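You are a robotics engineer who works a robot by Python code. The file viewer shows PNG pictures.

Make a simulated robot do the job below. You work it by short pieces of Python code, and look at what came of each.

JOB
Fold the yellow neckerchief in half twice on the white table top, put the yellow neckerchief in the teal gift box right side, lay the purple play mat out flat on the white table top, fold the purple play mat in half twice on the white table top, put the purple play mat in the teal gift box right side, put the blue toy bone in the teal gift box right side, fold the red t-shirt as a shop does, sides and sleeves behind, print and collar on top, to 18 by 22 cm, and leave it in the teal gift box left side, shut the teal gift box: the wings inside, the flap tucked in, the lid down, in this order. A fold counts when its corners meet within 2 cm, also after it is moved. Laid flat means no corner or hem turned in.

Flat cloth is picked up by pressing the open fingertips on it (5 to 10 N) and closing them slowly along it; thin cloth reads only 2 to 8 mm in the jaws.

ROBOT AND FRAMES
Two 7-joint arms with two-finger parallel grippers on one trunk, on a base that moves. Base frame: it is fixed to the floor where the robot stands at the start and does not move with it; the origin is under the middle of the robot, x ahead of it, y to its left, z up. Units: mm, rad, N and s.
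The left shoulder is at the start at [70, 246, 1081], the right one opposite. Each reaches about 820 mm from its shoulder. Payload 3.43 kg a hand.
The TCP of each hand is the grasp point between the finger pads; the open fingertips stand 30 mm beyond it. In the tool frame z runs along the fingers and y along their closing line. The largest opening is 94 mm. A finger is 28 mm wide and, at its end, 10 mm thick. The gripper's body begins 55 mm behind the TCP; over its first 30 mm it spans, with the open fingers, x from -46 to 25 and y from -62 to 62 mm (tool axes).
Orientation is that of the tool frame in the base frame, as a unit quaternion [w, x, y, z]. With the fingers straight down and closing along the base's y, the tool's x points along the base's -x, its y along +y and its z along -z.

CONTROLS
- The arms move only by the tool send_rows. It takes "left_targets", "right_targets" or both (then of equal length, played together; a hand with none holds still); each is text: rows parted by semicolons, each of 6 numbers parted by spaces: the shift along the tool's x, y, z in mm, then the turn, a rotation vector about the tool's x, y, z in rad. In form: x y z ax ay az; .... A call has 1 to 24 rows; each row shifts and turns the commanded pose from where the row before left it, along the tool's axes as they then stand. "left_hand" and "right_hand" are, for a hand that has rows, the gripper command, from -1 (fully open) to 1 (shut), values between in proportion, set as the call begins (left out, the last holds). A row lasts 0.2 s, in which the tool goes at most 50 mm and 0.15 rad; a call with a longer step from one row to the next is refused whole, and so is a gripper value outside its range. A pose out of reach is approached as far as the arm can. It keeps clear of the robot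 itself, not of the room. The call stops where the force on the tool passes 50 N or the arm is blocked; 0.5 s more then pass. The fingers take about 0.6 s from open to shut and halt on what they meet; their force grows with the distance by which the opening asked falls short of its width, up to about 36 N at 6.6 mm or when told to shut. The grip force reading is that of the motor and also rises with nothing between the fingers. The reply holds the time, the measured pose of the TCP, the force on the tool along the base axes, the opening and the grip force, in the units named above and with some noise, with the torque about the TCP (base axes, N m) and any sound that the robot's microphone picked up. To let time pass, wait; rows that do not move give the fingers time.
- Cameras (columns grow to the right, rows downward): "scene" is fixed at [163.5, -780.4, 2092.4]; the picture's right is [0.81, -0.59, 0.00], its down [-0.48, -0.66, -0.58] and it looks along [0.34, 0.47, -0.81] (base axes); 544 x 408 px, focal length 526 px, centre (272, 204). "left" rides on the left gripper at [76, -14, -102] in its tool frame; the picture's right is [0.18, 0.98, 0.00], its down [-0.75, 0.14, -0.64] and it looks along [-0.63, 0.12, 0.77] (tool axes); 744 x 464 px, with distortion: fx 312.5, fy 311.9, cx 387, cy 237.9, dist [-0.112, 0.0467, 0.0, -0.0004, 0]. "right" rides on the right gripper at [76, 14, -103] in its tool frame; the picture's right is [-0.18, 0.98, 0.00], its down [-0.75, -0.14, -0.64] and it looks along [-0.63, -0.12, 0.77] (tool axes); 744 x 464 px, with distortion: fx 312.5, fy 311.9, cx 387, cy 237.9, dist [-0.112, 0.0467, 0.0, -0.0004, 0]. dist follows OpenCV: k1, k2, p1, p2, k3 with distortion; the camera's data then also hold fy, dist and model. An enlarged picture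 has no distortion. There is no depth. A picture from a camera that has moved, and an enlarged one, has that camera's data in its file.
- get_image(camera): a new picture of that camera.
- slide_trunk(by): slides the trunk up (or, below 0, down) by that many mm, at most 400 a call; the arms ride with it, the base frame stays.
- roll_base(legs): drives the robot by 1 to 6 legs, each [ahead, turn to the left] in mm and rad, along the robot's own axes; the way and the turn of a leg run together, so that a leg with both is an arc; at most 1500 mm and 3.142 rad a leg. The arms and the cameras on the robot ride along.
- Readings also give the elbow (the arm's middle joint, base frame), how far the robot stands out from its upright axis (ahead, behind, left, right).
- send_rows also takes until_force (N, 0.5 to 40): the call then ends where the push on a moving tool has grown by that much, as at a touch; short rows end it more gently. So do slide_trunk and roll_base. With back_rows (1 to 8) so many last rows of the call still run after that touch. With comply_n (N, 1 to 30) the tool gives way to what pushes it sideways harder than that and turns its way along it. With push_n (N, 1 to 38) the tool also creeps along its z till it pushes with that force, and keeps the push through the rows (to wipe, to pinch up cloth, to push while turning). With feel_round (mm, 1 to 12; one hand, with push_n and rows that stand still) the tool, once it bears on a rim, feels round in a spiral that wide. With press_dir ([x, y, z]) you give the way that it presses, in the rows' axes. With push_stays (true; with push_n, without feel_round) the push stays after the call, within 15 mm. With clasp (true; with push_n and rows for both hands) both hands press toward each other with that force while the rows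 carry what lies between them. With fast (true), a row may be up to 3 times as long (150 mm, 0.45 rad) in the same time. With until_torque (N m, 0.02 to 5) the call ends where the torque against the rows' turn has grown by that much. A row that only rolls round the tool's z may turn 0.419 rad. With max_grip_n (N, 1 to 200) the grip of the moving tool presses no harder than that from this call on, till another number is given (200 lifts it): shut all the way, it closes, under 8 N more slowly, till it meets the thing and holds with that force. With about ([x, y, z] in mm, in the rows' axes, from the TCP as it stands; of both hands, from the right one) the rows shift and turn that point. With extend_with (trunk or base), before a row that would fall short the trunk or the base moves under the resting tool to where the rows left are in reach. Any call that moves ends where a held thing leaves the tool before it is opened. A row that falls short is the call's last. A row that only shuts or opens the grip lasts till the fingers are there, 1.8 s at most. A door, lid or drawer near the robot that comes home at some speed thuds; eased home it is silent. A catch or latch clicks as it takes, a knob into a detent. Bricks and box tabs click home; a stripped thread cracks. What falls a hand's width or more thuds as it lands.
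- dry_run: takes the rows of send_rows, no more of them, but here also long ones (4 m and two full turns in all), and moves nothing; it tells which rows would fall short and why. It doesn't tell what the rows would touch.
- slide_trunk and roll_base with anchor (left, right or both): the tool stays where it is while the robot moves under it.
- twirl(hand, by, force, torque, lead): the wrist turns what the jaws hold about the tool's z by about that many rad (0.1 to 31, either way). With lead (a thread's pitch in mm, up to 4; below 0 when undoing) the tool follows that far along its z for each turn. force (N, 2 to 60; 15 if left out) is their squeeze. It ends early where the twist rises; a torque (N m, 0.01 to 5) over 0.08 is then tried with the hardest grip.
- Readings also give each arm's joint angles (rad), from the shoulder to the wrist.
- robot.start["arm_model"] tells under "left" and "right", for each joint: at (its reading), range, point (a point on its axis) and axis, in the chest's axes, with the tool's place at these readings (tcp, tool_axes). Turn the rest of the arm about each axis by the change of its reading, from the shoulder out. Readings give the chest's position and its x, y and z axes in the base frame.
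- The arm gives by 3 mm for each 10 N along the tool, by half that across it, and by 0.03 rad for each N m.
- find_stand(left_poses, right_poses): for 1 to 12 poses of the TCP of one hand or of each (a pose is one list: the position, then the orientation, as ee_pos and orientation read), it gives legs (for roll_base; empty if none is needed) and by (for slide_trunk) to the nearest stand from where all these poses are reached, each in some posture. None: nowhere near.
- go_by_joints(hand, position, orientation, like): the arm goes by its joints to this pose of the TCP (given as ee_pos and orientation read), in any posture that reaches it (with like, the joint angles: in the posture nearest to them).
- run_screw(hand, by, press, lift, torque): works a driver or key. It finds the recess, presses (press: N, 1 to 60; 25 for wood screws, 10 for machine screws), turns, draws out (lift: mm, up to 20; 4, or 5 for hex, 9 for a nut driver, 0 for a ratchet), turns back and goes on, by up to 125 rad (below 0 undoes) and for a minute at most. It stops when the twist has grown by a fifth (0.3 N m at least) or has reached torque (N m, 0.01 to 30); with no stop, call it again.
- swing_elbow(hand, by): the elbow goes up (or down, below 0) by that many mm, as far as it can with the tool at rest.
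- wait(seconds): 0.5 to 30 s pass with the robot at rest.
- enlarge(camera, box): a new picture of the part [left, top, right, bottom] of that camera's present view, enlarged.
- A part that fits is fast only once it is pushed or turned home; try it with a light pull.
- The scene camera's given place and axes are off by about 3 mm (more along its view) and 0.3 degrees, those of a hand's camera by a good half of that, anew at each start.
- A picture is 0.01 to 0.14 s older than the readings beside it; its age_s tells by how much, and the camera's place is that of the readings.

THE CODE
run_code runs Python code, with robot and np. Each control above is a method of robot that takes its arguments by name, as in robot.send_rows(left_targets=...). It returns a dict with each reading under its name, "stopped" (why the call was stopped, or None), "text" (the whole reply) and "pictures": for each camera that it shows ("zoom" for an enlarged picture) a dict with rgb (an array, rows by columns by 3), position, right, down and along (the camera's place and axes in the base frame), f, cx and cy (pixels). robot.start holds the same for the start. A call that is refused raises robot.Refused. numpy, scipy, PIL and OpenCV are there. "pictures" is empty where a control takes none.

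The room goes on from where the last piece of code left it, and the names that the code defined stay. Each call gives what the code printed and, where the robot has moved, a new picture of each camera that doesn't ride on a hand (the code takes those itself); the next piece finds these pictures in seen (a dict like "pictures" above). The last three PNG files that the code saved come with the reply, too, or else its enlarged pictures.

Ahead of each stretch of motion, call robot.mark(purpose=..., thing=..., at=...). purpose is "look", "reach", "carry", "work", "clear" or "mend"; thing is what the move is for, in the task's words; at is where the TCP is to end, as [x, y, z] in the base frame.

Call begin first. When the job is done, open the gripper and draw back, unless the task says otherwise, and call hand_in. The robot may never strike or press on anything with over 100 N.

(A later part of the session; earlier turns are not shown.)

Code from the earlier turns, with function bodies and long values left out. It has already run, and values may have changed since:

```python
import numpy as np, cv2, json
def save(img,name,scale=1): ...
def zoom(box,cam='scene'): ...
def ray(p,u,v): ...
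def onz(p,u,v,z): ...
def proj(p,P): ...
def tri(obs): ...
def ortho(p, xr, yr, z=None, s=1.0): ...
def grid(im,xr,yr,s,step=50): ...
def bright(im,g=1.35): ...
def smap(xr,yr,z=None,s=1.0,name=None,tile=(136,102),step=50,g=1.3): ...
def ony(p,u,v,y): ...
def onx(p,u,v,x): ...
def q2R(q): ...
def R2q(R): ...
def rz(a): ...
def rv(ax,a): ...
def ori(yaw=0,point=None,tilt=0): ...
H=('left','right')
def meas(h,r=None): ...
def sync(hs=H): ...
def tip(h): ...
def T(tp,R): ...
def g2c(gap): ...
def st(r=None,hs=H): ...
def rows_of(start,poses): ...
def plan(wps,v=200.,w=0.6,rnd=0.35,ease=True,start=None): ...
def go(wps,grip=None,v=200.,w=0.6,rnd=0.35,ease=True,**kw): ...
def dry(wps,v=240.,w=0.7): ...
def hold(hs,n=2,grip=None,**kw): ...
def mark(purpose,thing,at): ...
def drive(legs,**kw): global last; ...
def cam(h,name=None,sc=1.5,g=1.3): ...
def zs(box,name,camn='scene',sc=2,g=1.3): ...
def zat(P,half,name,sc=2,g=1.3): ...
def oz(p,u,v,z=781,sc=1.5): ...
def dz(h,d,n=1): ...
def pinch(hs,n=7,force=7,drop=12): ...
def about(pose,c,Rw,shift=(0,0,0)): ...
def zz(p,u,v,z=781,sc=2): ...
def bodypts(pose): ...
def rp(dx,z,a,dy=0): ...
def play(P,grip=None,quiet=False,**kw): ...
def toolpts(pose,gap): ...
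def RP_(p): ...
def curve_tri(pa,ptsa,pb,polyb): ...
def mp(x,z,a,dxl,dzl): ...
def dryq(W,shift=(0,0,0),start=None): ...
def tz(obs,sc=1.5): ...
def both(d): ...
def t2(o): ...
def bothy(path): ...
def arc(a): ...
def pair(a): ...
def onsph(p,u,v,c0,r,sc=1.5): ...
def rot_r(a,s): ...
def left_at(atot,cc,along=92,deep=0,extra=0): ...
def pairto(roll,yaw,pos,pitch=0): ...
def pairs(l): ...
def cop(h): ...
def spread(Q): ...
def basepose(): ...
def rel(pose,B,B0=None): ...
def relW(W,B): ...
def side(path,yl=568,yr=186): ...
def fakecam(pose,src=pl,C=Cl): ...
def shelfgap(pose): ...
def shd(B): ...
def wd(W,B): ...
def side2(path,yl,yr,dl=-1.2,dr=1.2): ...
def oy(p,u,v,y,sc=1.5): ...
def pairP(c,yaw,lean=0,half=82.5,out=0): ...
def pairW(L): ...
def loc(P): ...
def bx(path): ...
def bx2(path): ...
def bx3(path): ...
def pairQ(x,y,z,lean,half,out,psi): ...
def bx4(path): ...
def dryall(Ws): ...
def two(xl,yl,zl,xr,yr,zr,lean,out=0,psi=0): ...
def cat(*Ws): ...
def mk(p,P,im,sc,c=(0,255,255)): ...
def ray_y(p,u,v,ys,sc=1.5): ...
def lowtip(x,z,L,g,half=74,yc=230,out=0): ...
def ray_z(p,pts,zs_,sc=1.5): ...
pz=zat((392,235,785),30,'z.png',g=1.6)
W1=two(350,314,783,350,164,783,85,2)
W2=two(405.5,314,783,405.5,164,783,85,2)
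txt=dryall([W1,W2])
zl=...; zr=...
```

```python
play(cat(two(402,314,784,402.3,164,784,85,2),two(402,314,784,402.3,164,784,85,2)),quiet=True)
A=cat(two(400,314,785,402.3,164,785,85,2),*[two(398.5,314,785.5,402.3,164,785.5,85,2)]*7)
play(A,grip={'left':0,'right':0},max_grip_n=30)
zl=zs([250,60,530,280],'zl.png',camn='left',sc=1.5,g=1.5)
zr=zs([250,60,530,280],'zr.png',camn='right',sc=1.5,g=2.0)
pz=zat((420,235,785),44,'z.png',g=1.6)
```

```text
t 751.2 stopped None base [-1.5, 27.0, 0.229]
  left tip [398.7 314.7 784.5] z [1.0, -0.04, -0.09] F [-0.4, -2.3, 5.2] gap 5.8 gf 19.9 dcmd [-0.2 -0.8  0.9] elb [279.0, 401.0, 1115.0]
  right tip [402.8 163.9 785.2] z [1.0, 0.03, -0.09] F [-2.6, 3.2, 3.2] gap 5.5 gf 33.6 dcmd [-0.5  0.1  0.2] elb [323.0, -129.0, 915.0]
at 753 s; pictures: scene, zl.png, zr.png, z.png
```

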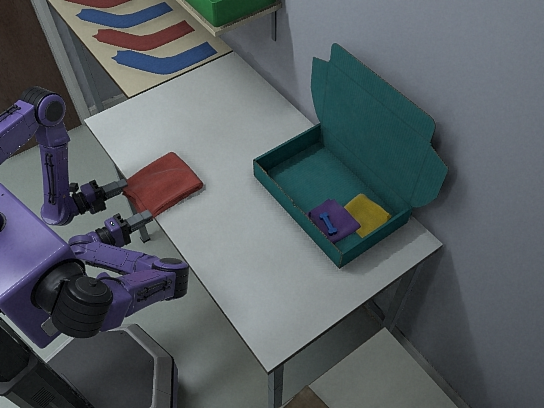

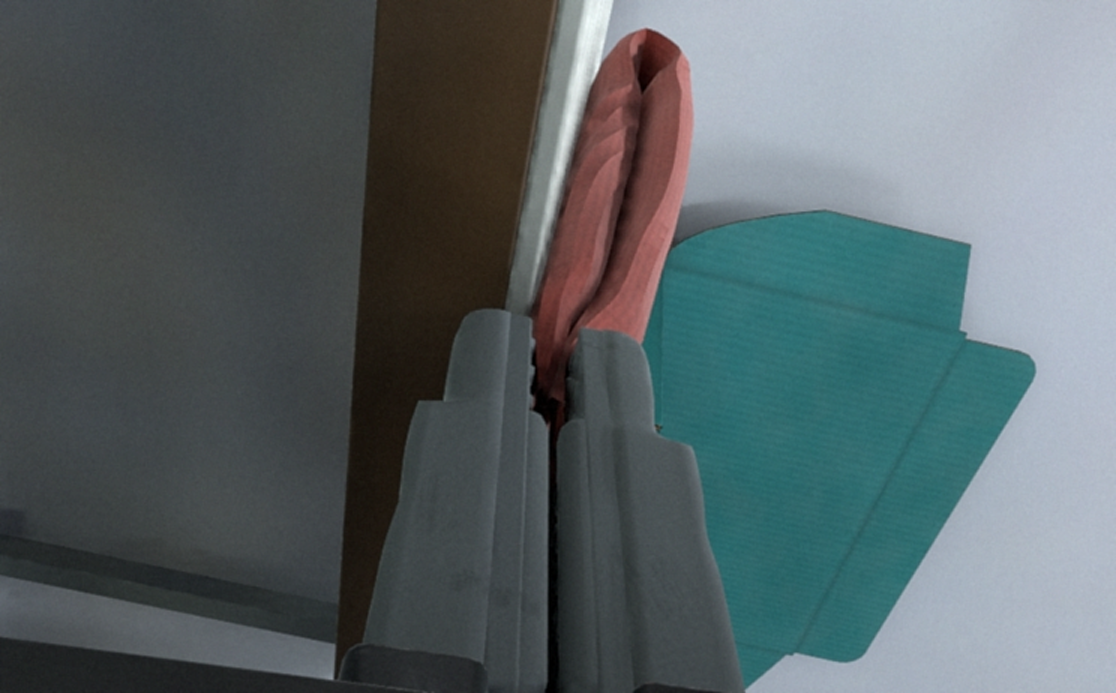

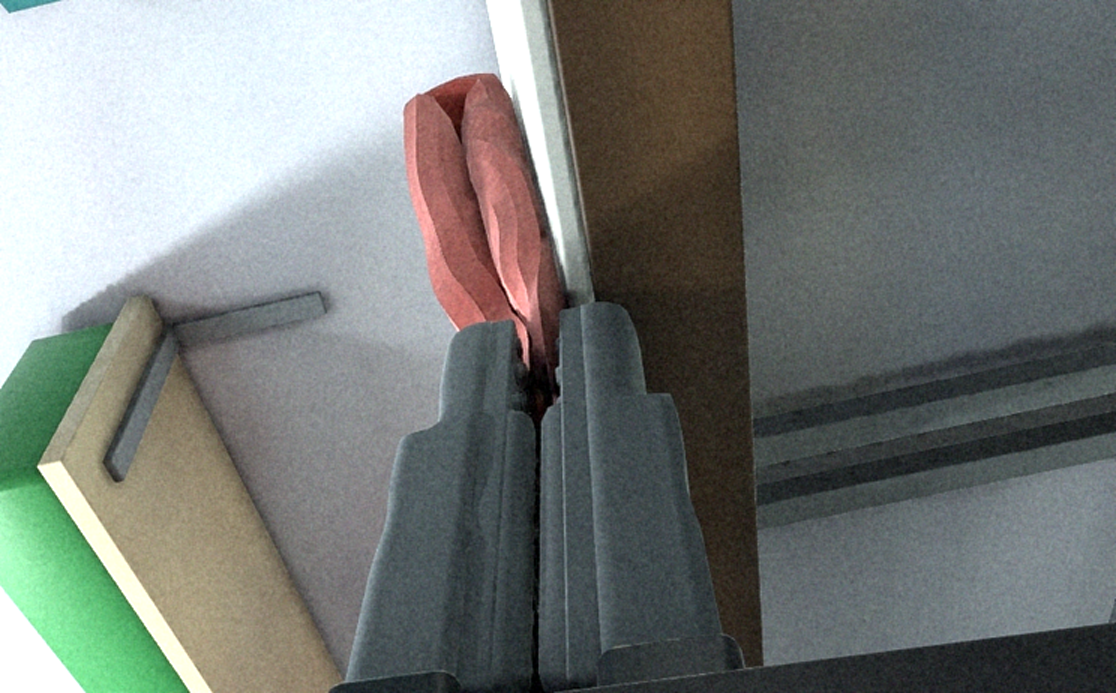

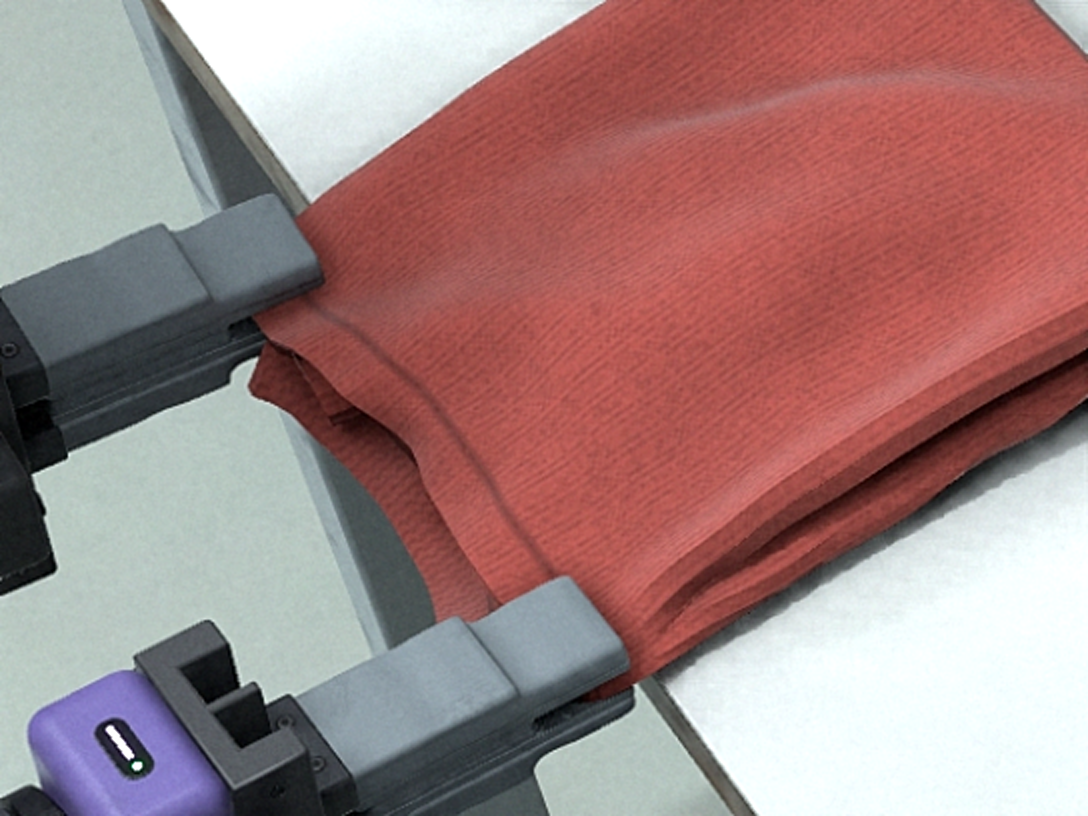

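```python
BT=[325,50,-6]
Wc=relW(bx4([(768,-7,1082,14,75,1,0)]),BT)
W=cat(two(400,314,800,403,164,800,83,2),bx4([(414,239,842,75,75,2,0),(452,238,900,56,75,1.5,0),(478,232,965,37,75,1,0),(478,210,1025,24,75,1,0)]),Wc)
txt=dryq(W); print(txt, [np.round(Wc[h][0][0]) for h in H])
Wl=bx4([(768,-7,975,10,75,1,0),(820,-7,940,6,75,1,0),(922,-7,832,0,75,0,0),(930,-7,880,0,75,0,0)])
print(wd(Wl,BT))
if 'every row' in txt:
    mark('carry','red t-shirt',Wc['left'][0][0])
    go(W,v=[50,90,110,120,120,120],w=0.5)
    pL=cam('left','l.png'); pR=cam('right','r.png')
    zat((443,123,985),55,'z.png',g=1.5)
```

```text
every row is in reach [array([ 405.,  190., 1111.]), array([ 455.,   47., 1111.])]
{'left': [393, 440, 548, 555], 'right': [394, 450, 566, 574]}
t 760.3 stopped None base [-1.5, 27.0, 0.229]
  left tip [ 413.5  193.4 1081.4] z [0.24, 0.06, -0.97] F [-1.1, 0.3, 0.1] gap 5.3 gf 34.1 dcmd [-0.8 -1.5  0.6] elb [78.0, 330.0, 1398.0]
  right tip [ 461.9   50.7 1081.7] z [0.22, 0.1, -0.97] F [0.0, 1.2, 0.1] gap 5.3 gf 33.5 dcmd [-0.2 -0.4  0.3] elb [402.0, -274.0, 1151.0]
at 762 s; pictures: scene, l.png, r.png, z.png
```

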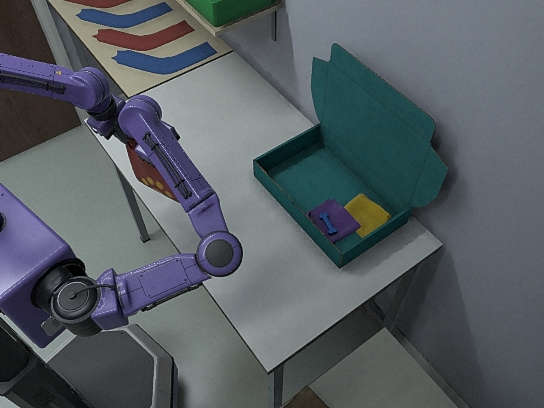

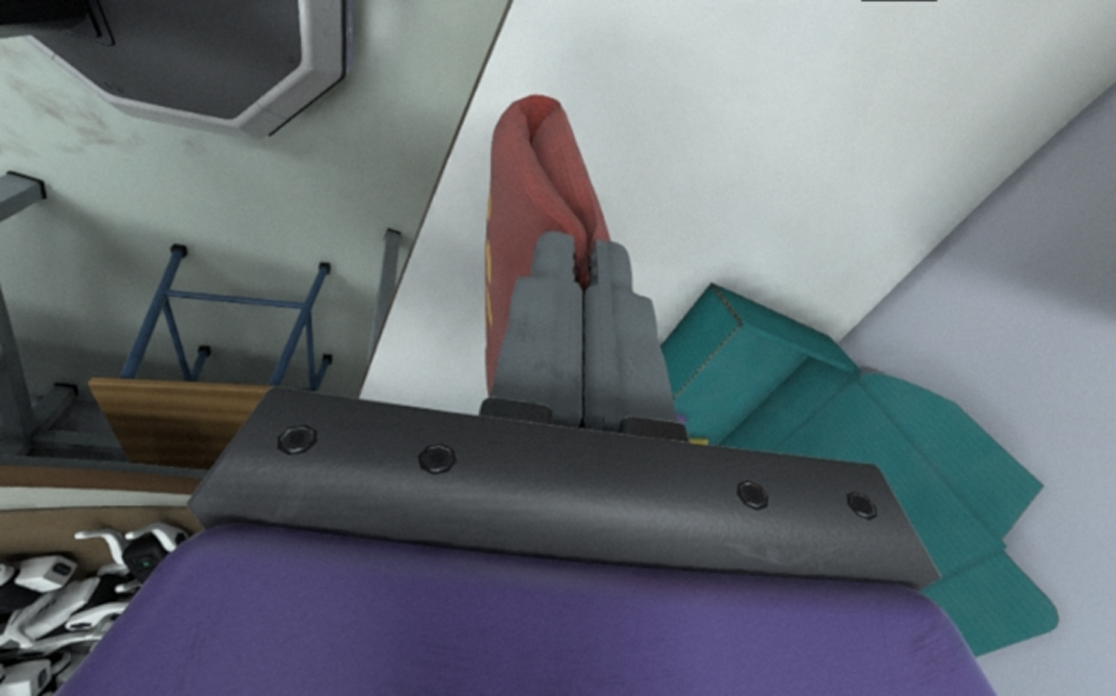

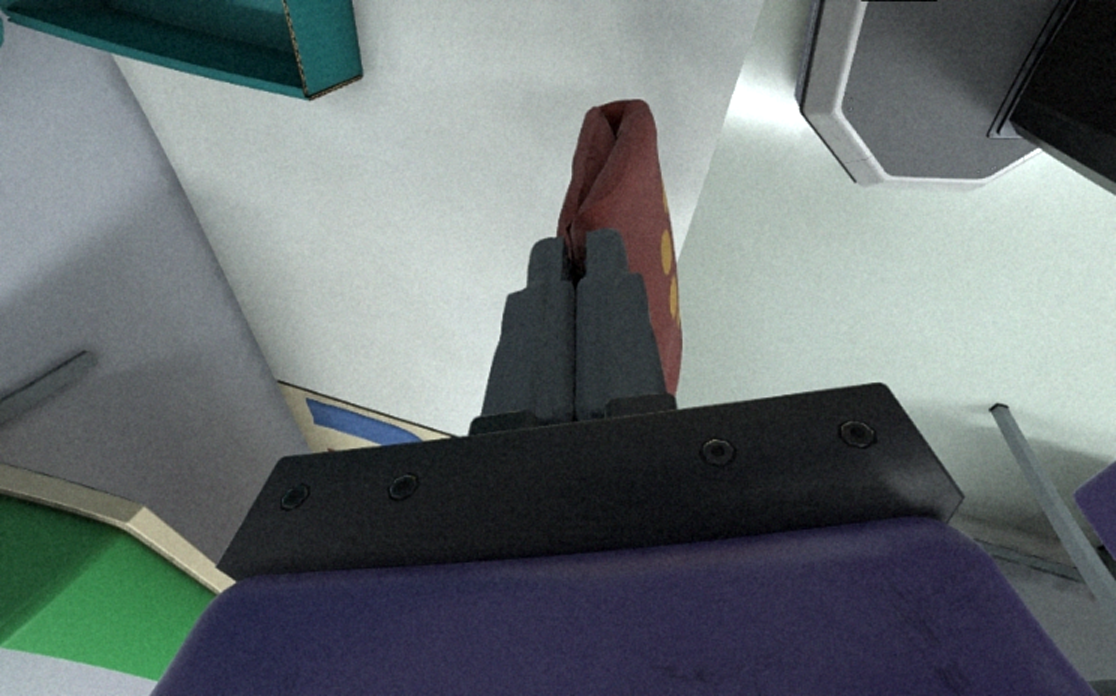

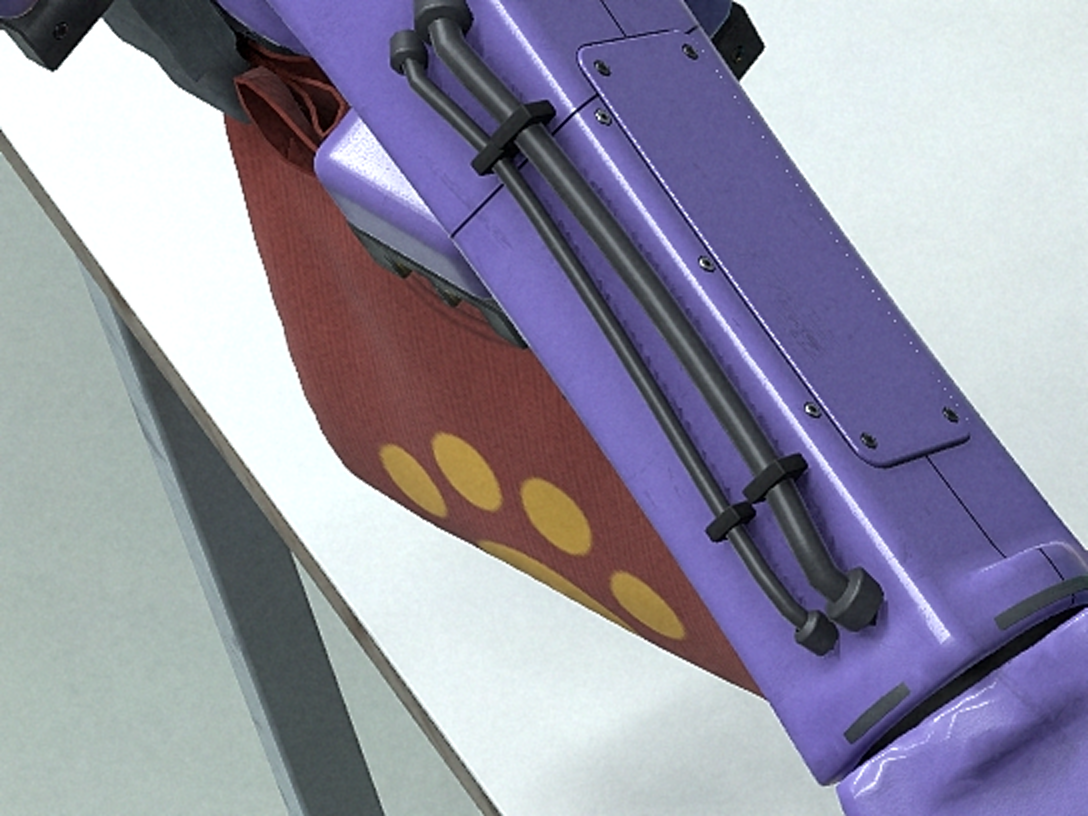

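```python
mark('carry','red t-shirt',(761,68,1111))
B=basepose(); dth=np.radians(BT[2]-B[2])
drive([[326,float(dth)]]); print(basepose())
pL=cam('left','l.png'); pR=cam('right','r.png')
```

```text
t 764.1 stopped None base [323.0, 51.6, -0.101]
  left tip [ 764.3   71.2 1082.8] z [0.24, -0.02, -0.97] F [-0.5, 0.2, 0.7] gap 5.3 gf 34.6 dcmd [0. 0. 0.] elb [495.0, 308.0, 1397.0]
  right tip [ 763.8  -80.2 1082.6] z [0.25, 0.02, -0.97] F [0.2, 0.9, 0.0] gap 5.3 gf 33.3 dcmd [0. 0. 0.] elb [603.0, -368.0, 1151.0]
[320.1  51.3  -5.9]
at 765 s; pictures: scene, l.png, r.png
```

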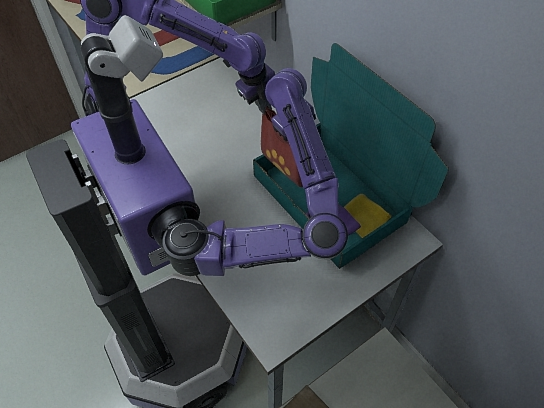

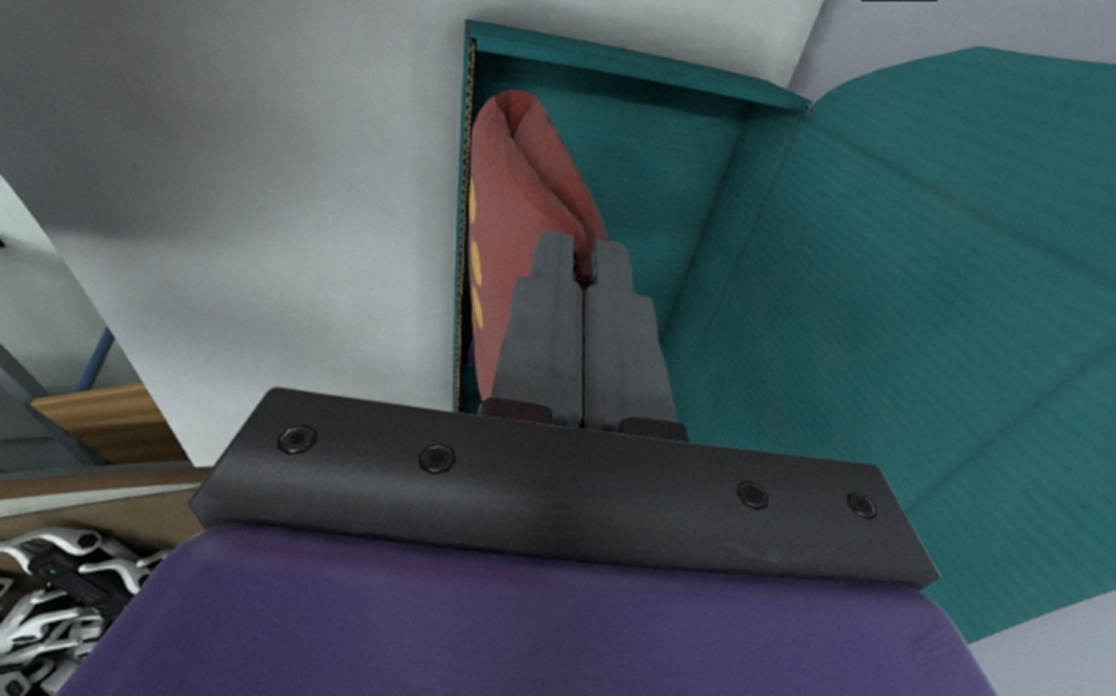

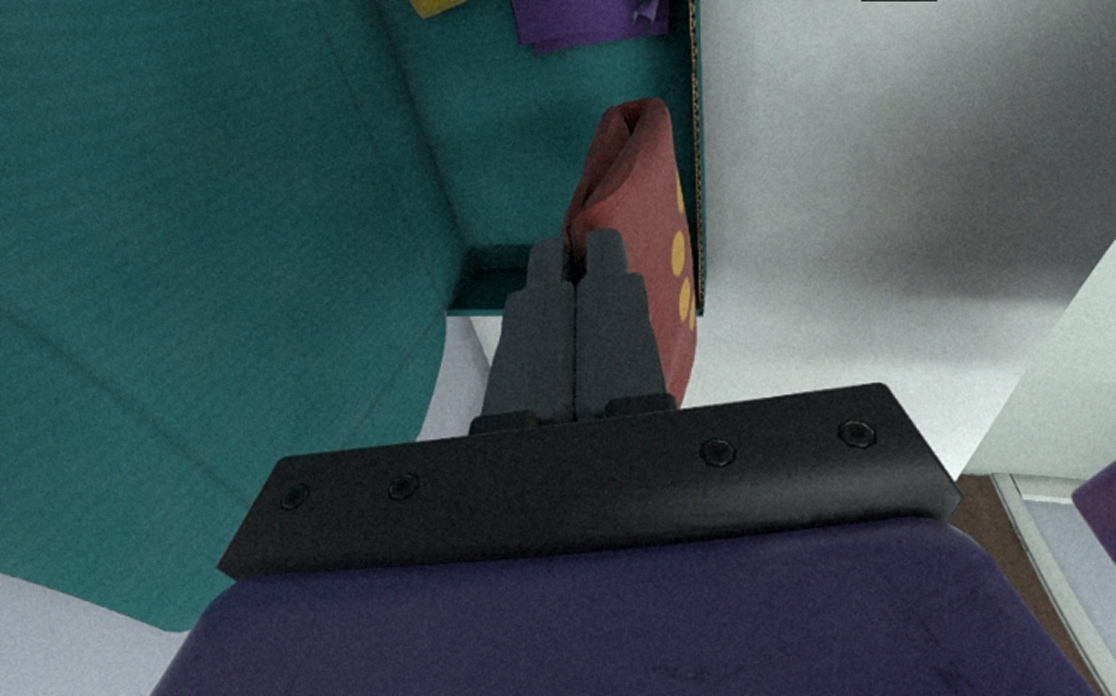

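```python
pL2=cam('left'); pR2=cam('right')
for z in (895,903,910): print(z,oz(pL,515,91,z),oz(pR,640,99,z))
print('box left inner top',oz(pL,480,52,858),oz(pL,600,75,858),'front wall',oz(pL,472,60,858),oz(pL,462,380,858),oz(pR,690,20,858))
print('mat',oz(pR,535,54,786),oz(pR,668,33,790))
a,m=ortho(pL2,(700,1020),(-140,140),858,2.2); b,m=ortho(pR2,(700,1020),(-160,120),786,2.2)
save(np.hstack([grid(bright(a,1.5),(700,1020),(-140,140),2.2,20),grid(bright(b,1.8),(700,1020),(-160,120),2.2,20)]),'a.png')
zat((765,-5,960),45,'z.png',g=1.5)
```

```text
895 [765.5  84.5 895. ] [771.7 -91.6 895. ]
903 [764.3  86.1 903. ] [770.4 -93.3 903. ]
910 [763.3  87.6 910. ] [769.3 -94.9 910. ]
box left inner top [746.2  97.2 858. ] [827.9  95.  858. ] front wall [741.4  91.9 858. ] [ 744.2 -198.2  858. ] [ 741.8 -125.6  858. ]
mat [ 871.7 -113.7  786. ] [ 762.6 -112.7  790. ]
at 766 s; pictures: a.png, z.png
```

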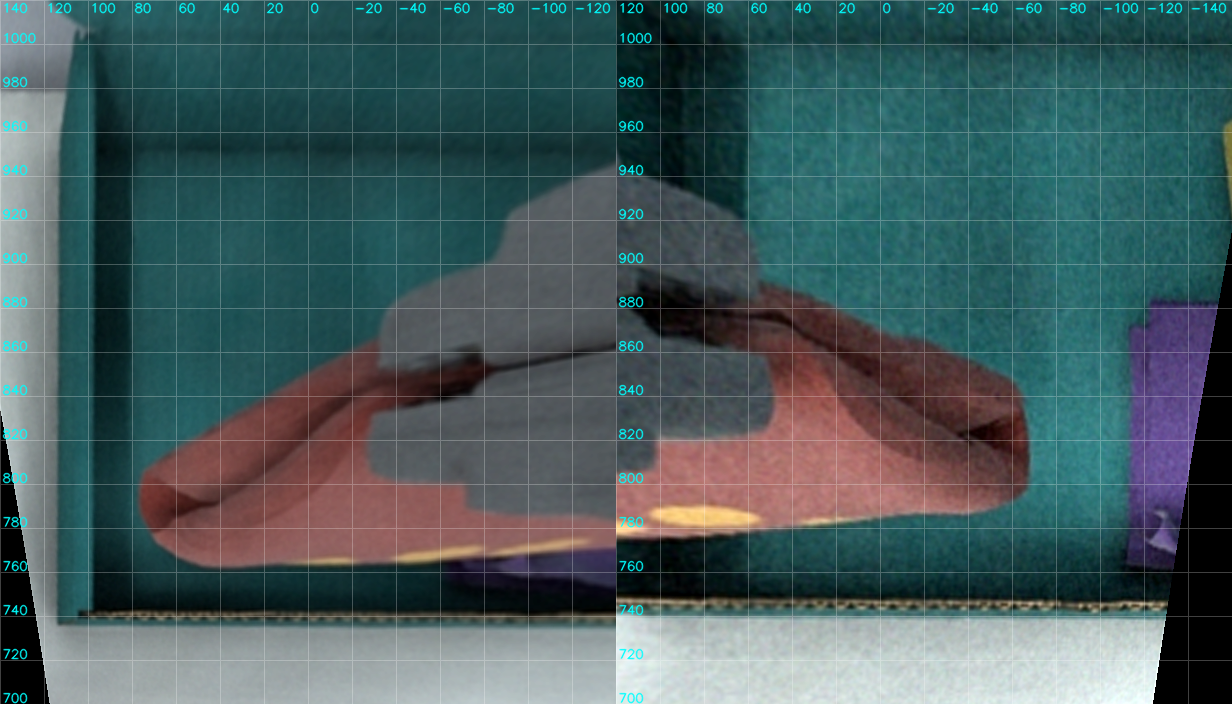

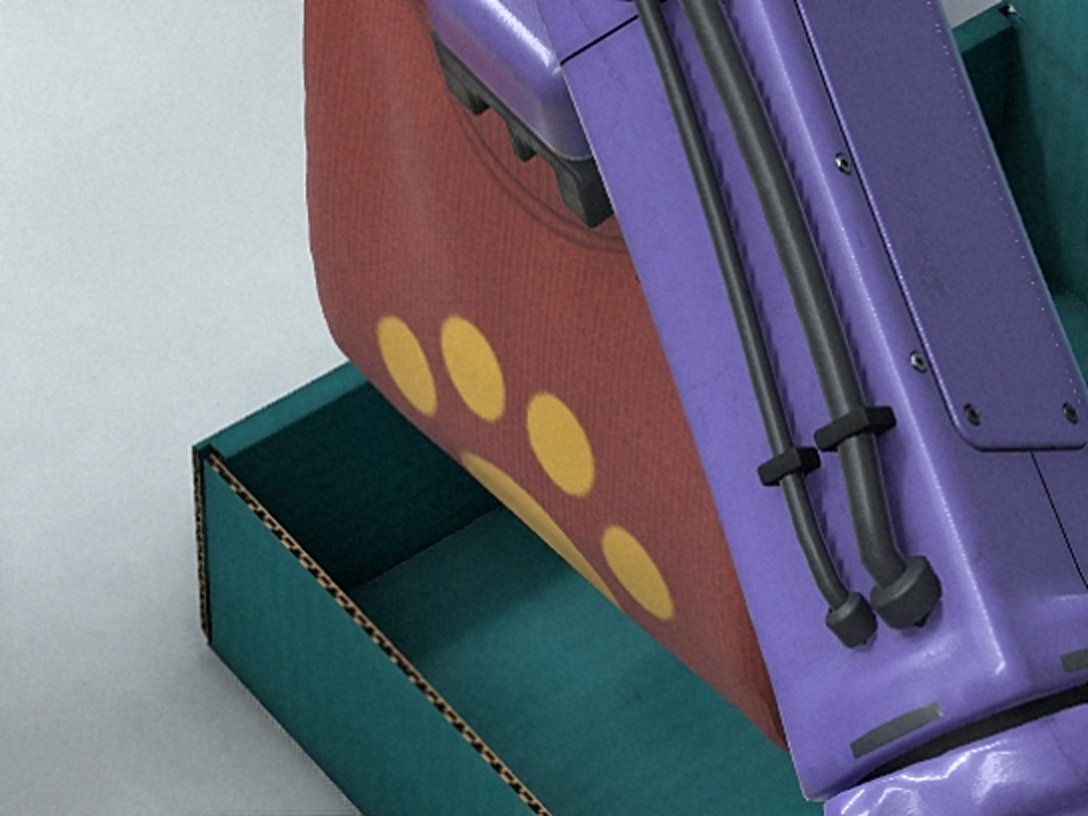

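```python
mark('carry','red t-shirt',(922,66,862))
W=bx4([(774,-8,1050,13,75,1,0),(771,-9,1005,12,75,1,0),(766,-9,977,11,75,1,0),(790,-9,962,10,75,1,0),(822,-9,940,8,75,1,0)])
W2=bx4([(860,-9,905,6,75,1,0),(895,-9,868,3,75,0.5,0),(918,-9,838,0,75,0,0)])
txt=dryall([W,W2]); print(txt[:300])
if 'every row' in txt:
    go(W,v=[90,90,60,70,80])
    pL=cam('left','l.png'); pR=cam('right','r.png')
    zat((790,-5,850),45,'z.png',g=1.5)
```

```text
every row is in reach
t 769.4 stopped None base [323.0, 51.6, -0.101]
  left tip [823.7  65.4 938.9] z [0.14, -0.02, -0.99] F [-0.9, 0.5, 0.8] gap 5.3 gf 35.0 dcmd [-1.7  0.5  1.1] elb [612.0, 290.0, 1333.0]
  right tip [823.  -84.5 938.9] z [0.14, 0.02, -0.99] F [0.2, 0.9, 0.6] gap 5.3 gf 33.7 dcmd [-1.1  0.6  1.1] elb [608.0, -345.0, 1043.0]
at 770 s; pictures: scene, l.png, r.png, z.png
```

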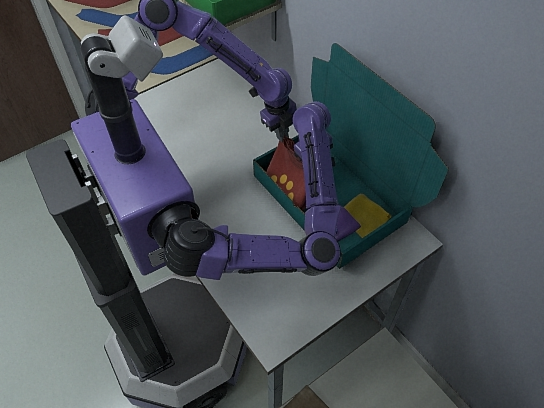

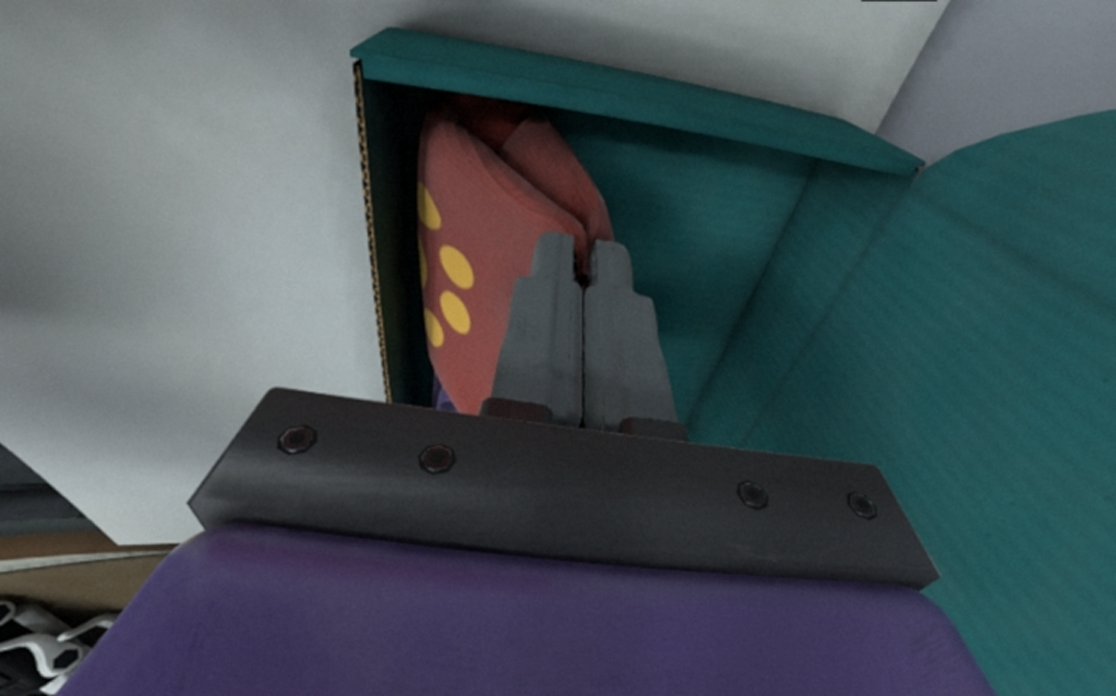

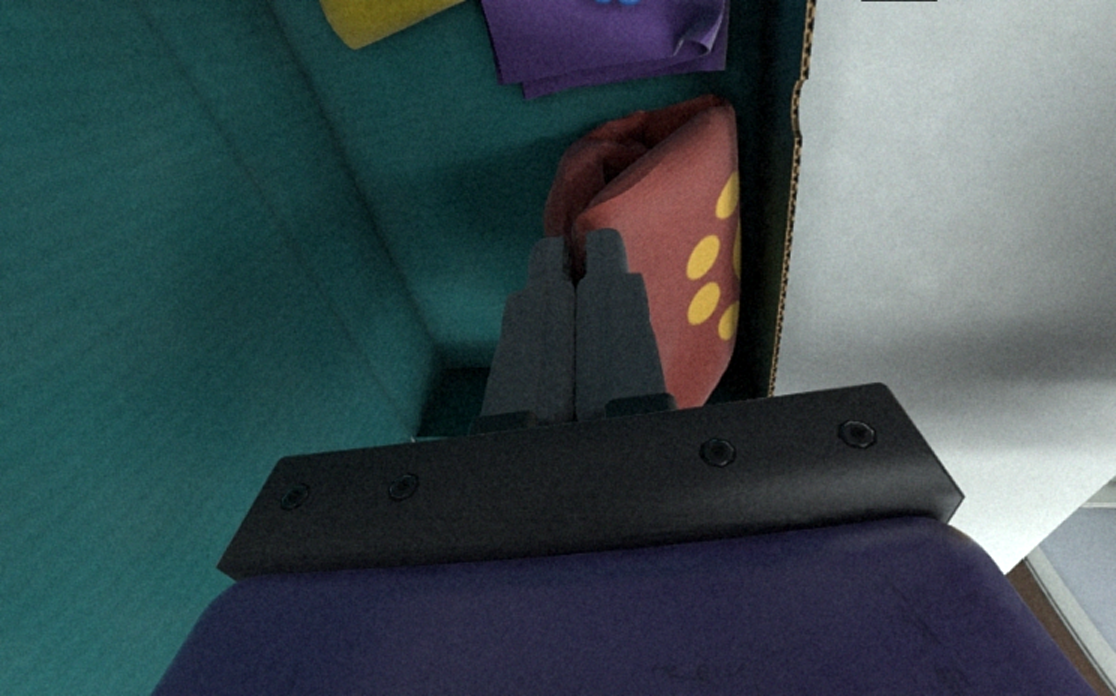

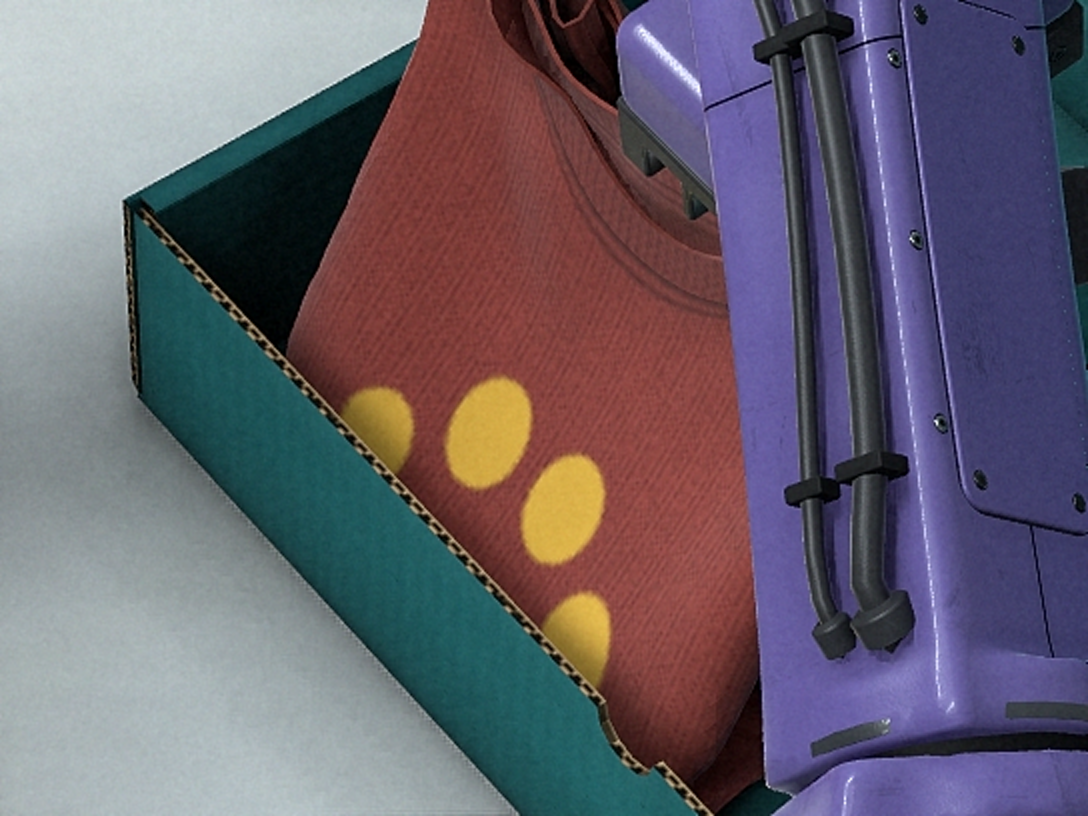

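```python
go(W2,v=80)
pL=cam('left','l.png'); pR=cam('right','r.png')
zat((850,-5,820),45,'z.png',g=1.5)
```

```text
t 772.3 stopped None base [323.0, 51.6, -0.101]
  left tip [919.1  65.1 836.8] z [0.0, 0.0, -1.0] F [-0.3, 0.1, 0.0] gap 5.3 gf 34.7 dcmd [-1.   1.   1.2] elb [689.0, 253.0, 1214.0]
  right tip [918.3 -84.7 836.8] z [-0.0, 0.0, -1.0] F [0.9, -0.1, 0.7] gap 5.3 gf 32.9 dcmd [-0.3  0.8  1.2] elb [633.0, -257.0, 1016.0]
at 774 s; pictures: scene, l.png, r.png, z.png
```

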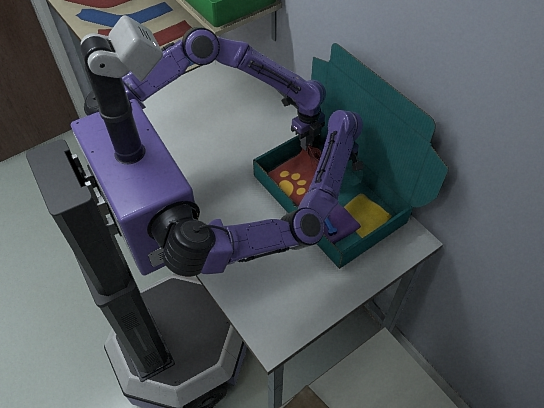

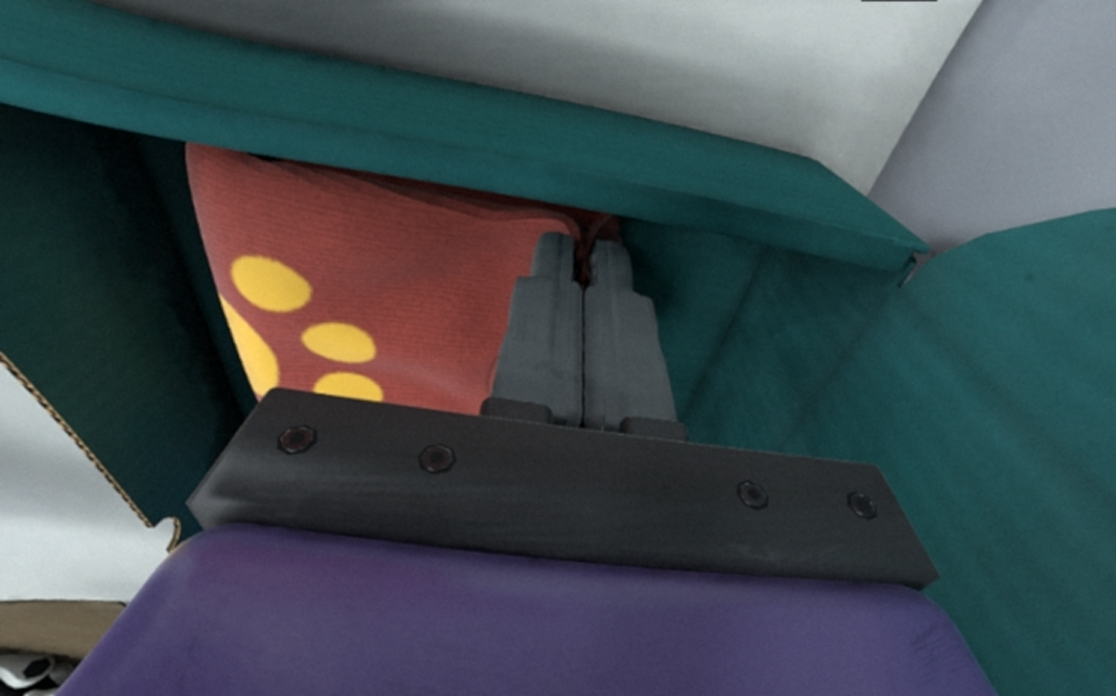

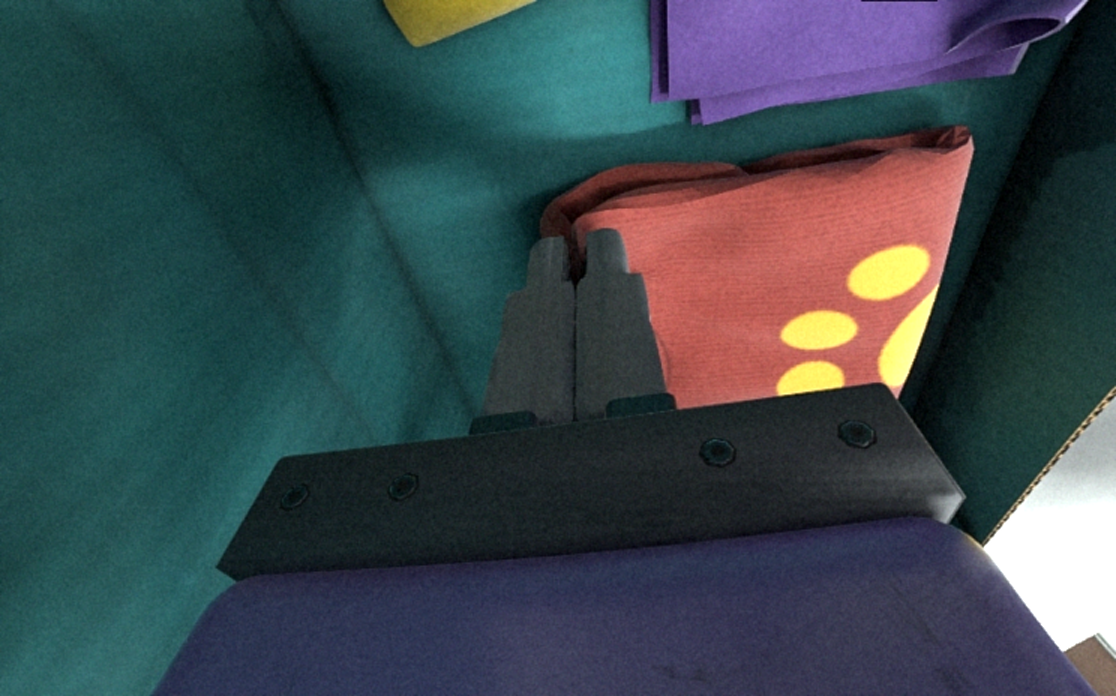

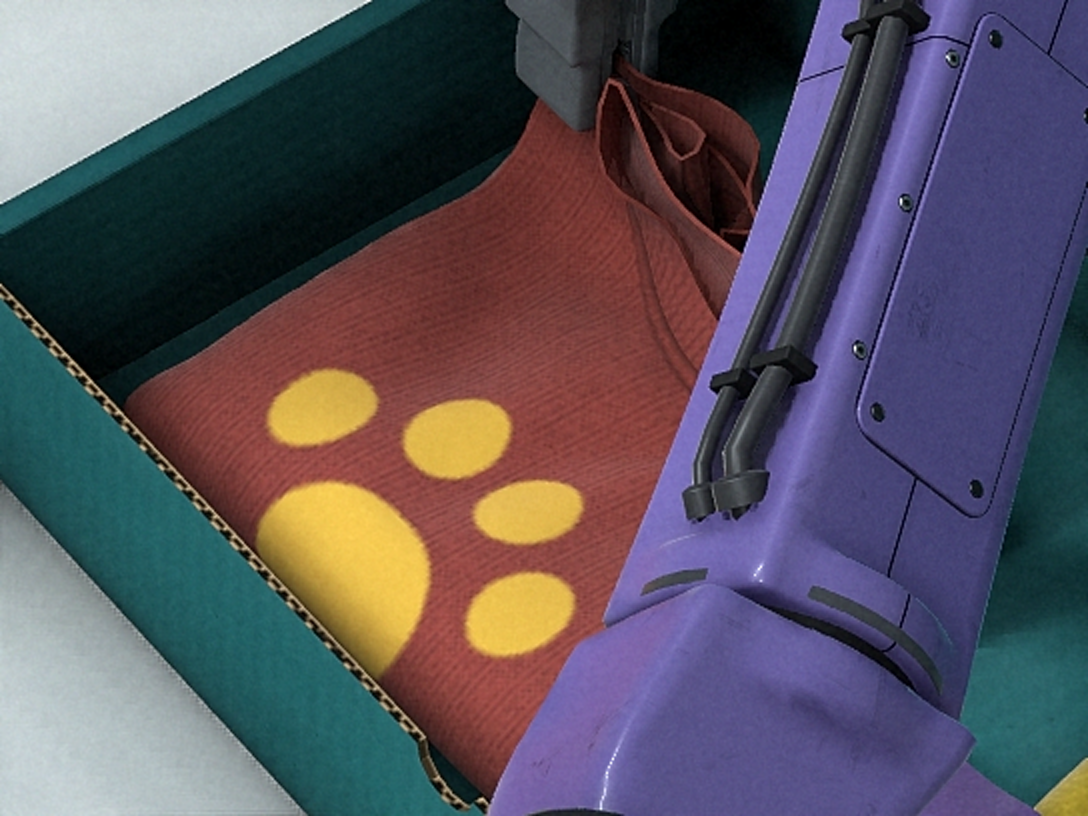

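```python
a,m=ortho(pL,(720,1020),(-140,120),800,2.4); b,m=ortho(pR,(720,1020),(-160,100),795,2.4)
save(np.hstack([grid(bright(a,1.5),(720,1020),(-140,120),2.4,20),grid(bright(b,1.7),(720,1020),(-160,100),2.4,20)]),'a.png')
print([oz(pR,972,138,z) for z in (790,797,804)],[oz(pL,186,147,z) for z in (790,797,804)])
```

```text
[array([766.4, -90.7, 790. ]), array([771.8, -93.5, 797. ]), array([777.2, -96.2, 804. ])] [array([766.3,  68.7, 790. ]), array([771.7,  71.5, 797. ]), array([777.1,  74.3, 804. ])]
at 774 s; pictures: a.png
```

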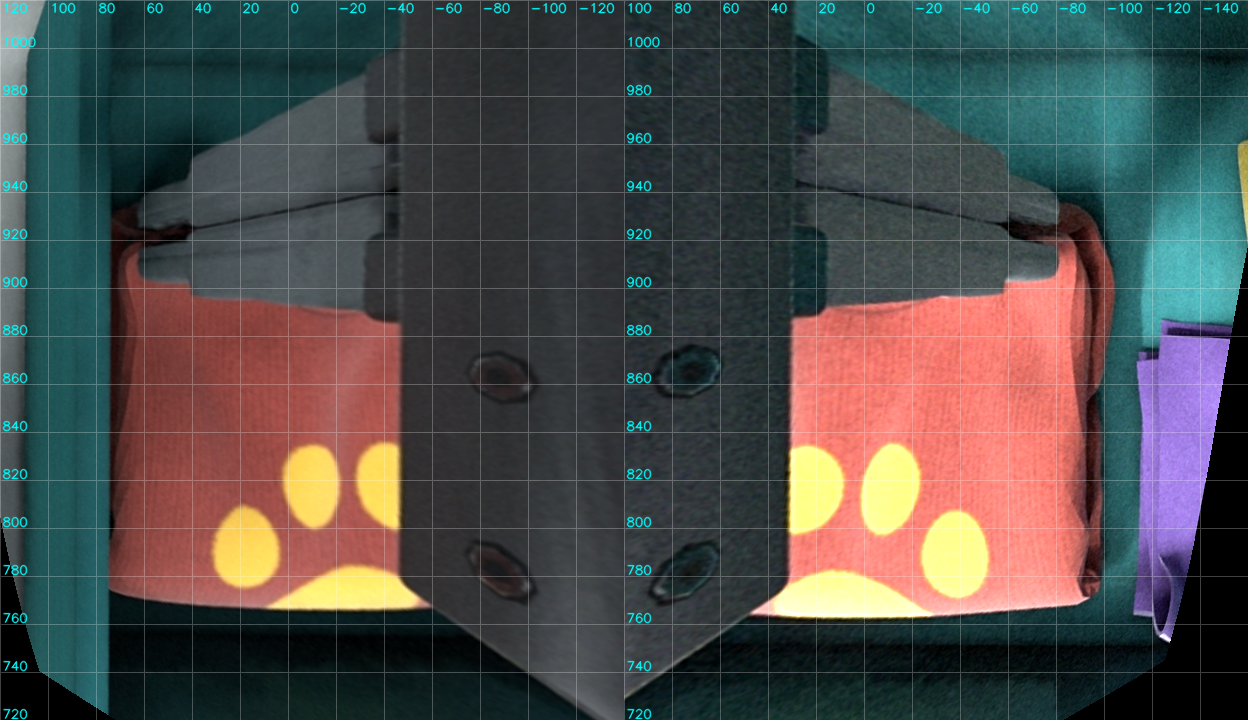

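```python
mark('clear','red t-shirt',(900,66,990))
W1=bx4([(922,-9,835,0,75,0,0),(926,-9,834,0,75,0,0),(928,-9,836,0,75,0,0)])
W2=bx4([(930,-9,862,1,75,0,0),(915,-9,915,6,75,0,0),(895,-9,960,10,75,0,0)])
txt=dryall([W1,W2]); print(txt[:200])
if 'every row' in txt:
    play(W1,grip={'left':44,'right':44},quiet=True)
    go(W2,v=[45,100,110])
    pL=cam('left','l.png'); pR=cam('right','r.png')
    zat((880,-5,820),45,'z.png',g=1.5)
```

```text
every row is in reach
t 777.7 stopped None base [323.0, 51.6, -0.101]
  left tip [896.6  65.7 958.9] z [0.17, 0.0, -0.99] F [0.1, 0.4, 0.1] gap 44.4 gf 0.0 dcmd [-1.7  0.4  1. ] elb [636.0, 279.0, 1309.0]
  right tip [895.9 -85.  958.4] z [0.17, 0.0, -0.99] F [0.8, 0.7, -0.1] gap 44.2 gf 0.0 dcmd [-0.9  1.1  1.5] elb [632.0, -307.0, 1062.0]
at 778 s; pictures: scene, l.png, r.png, z.png
```

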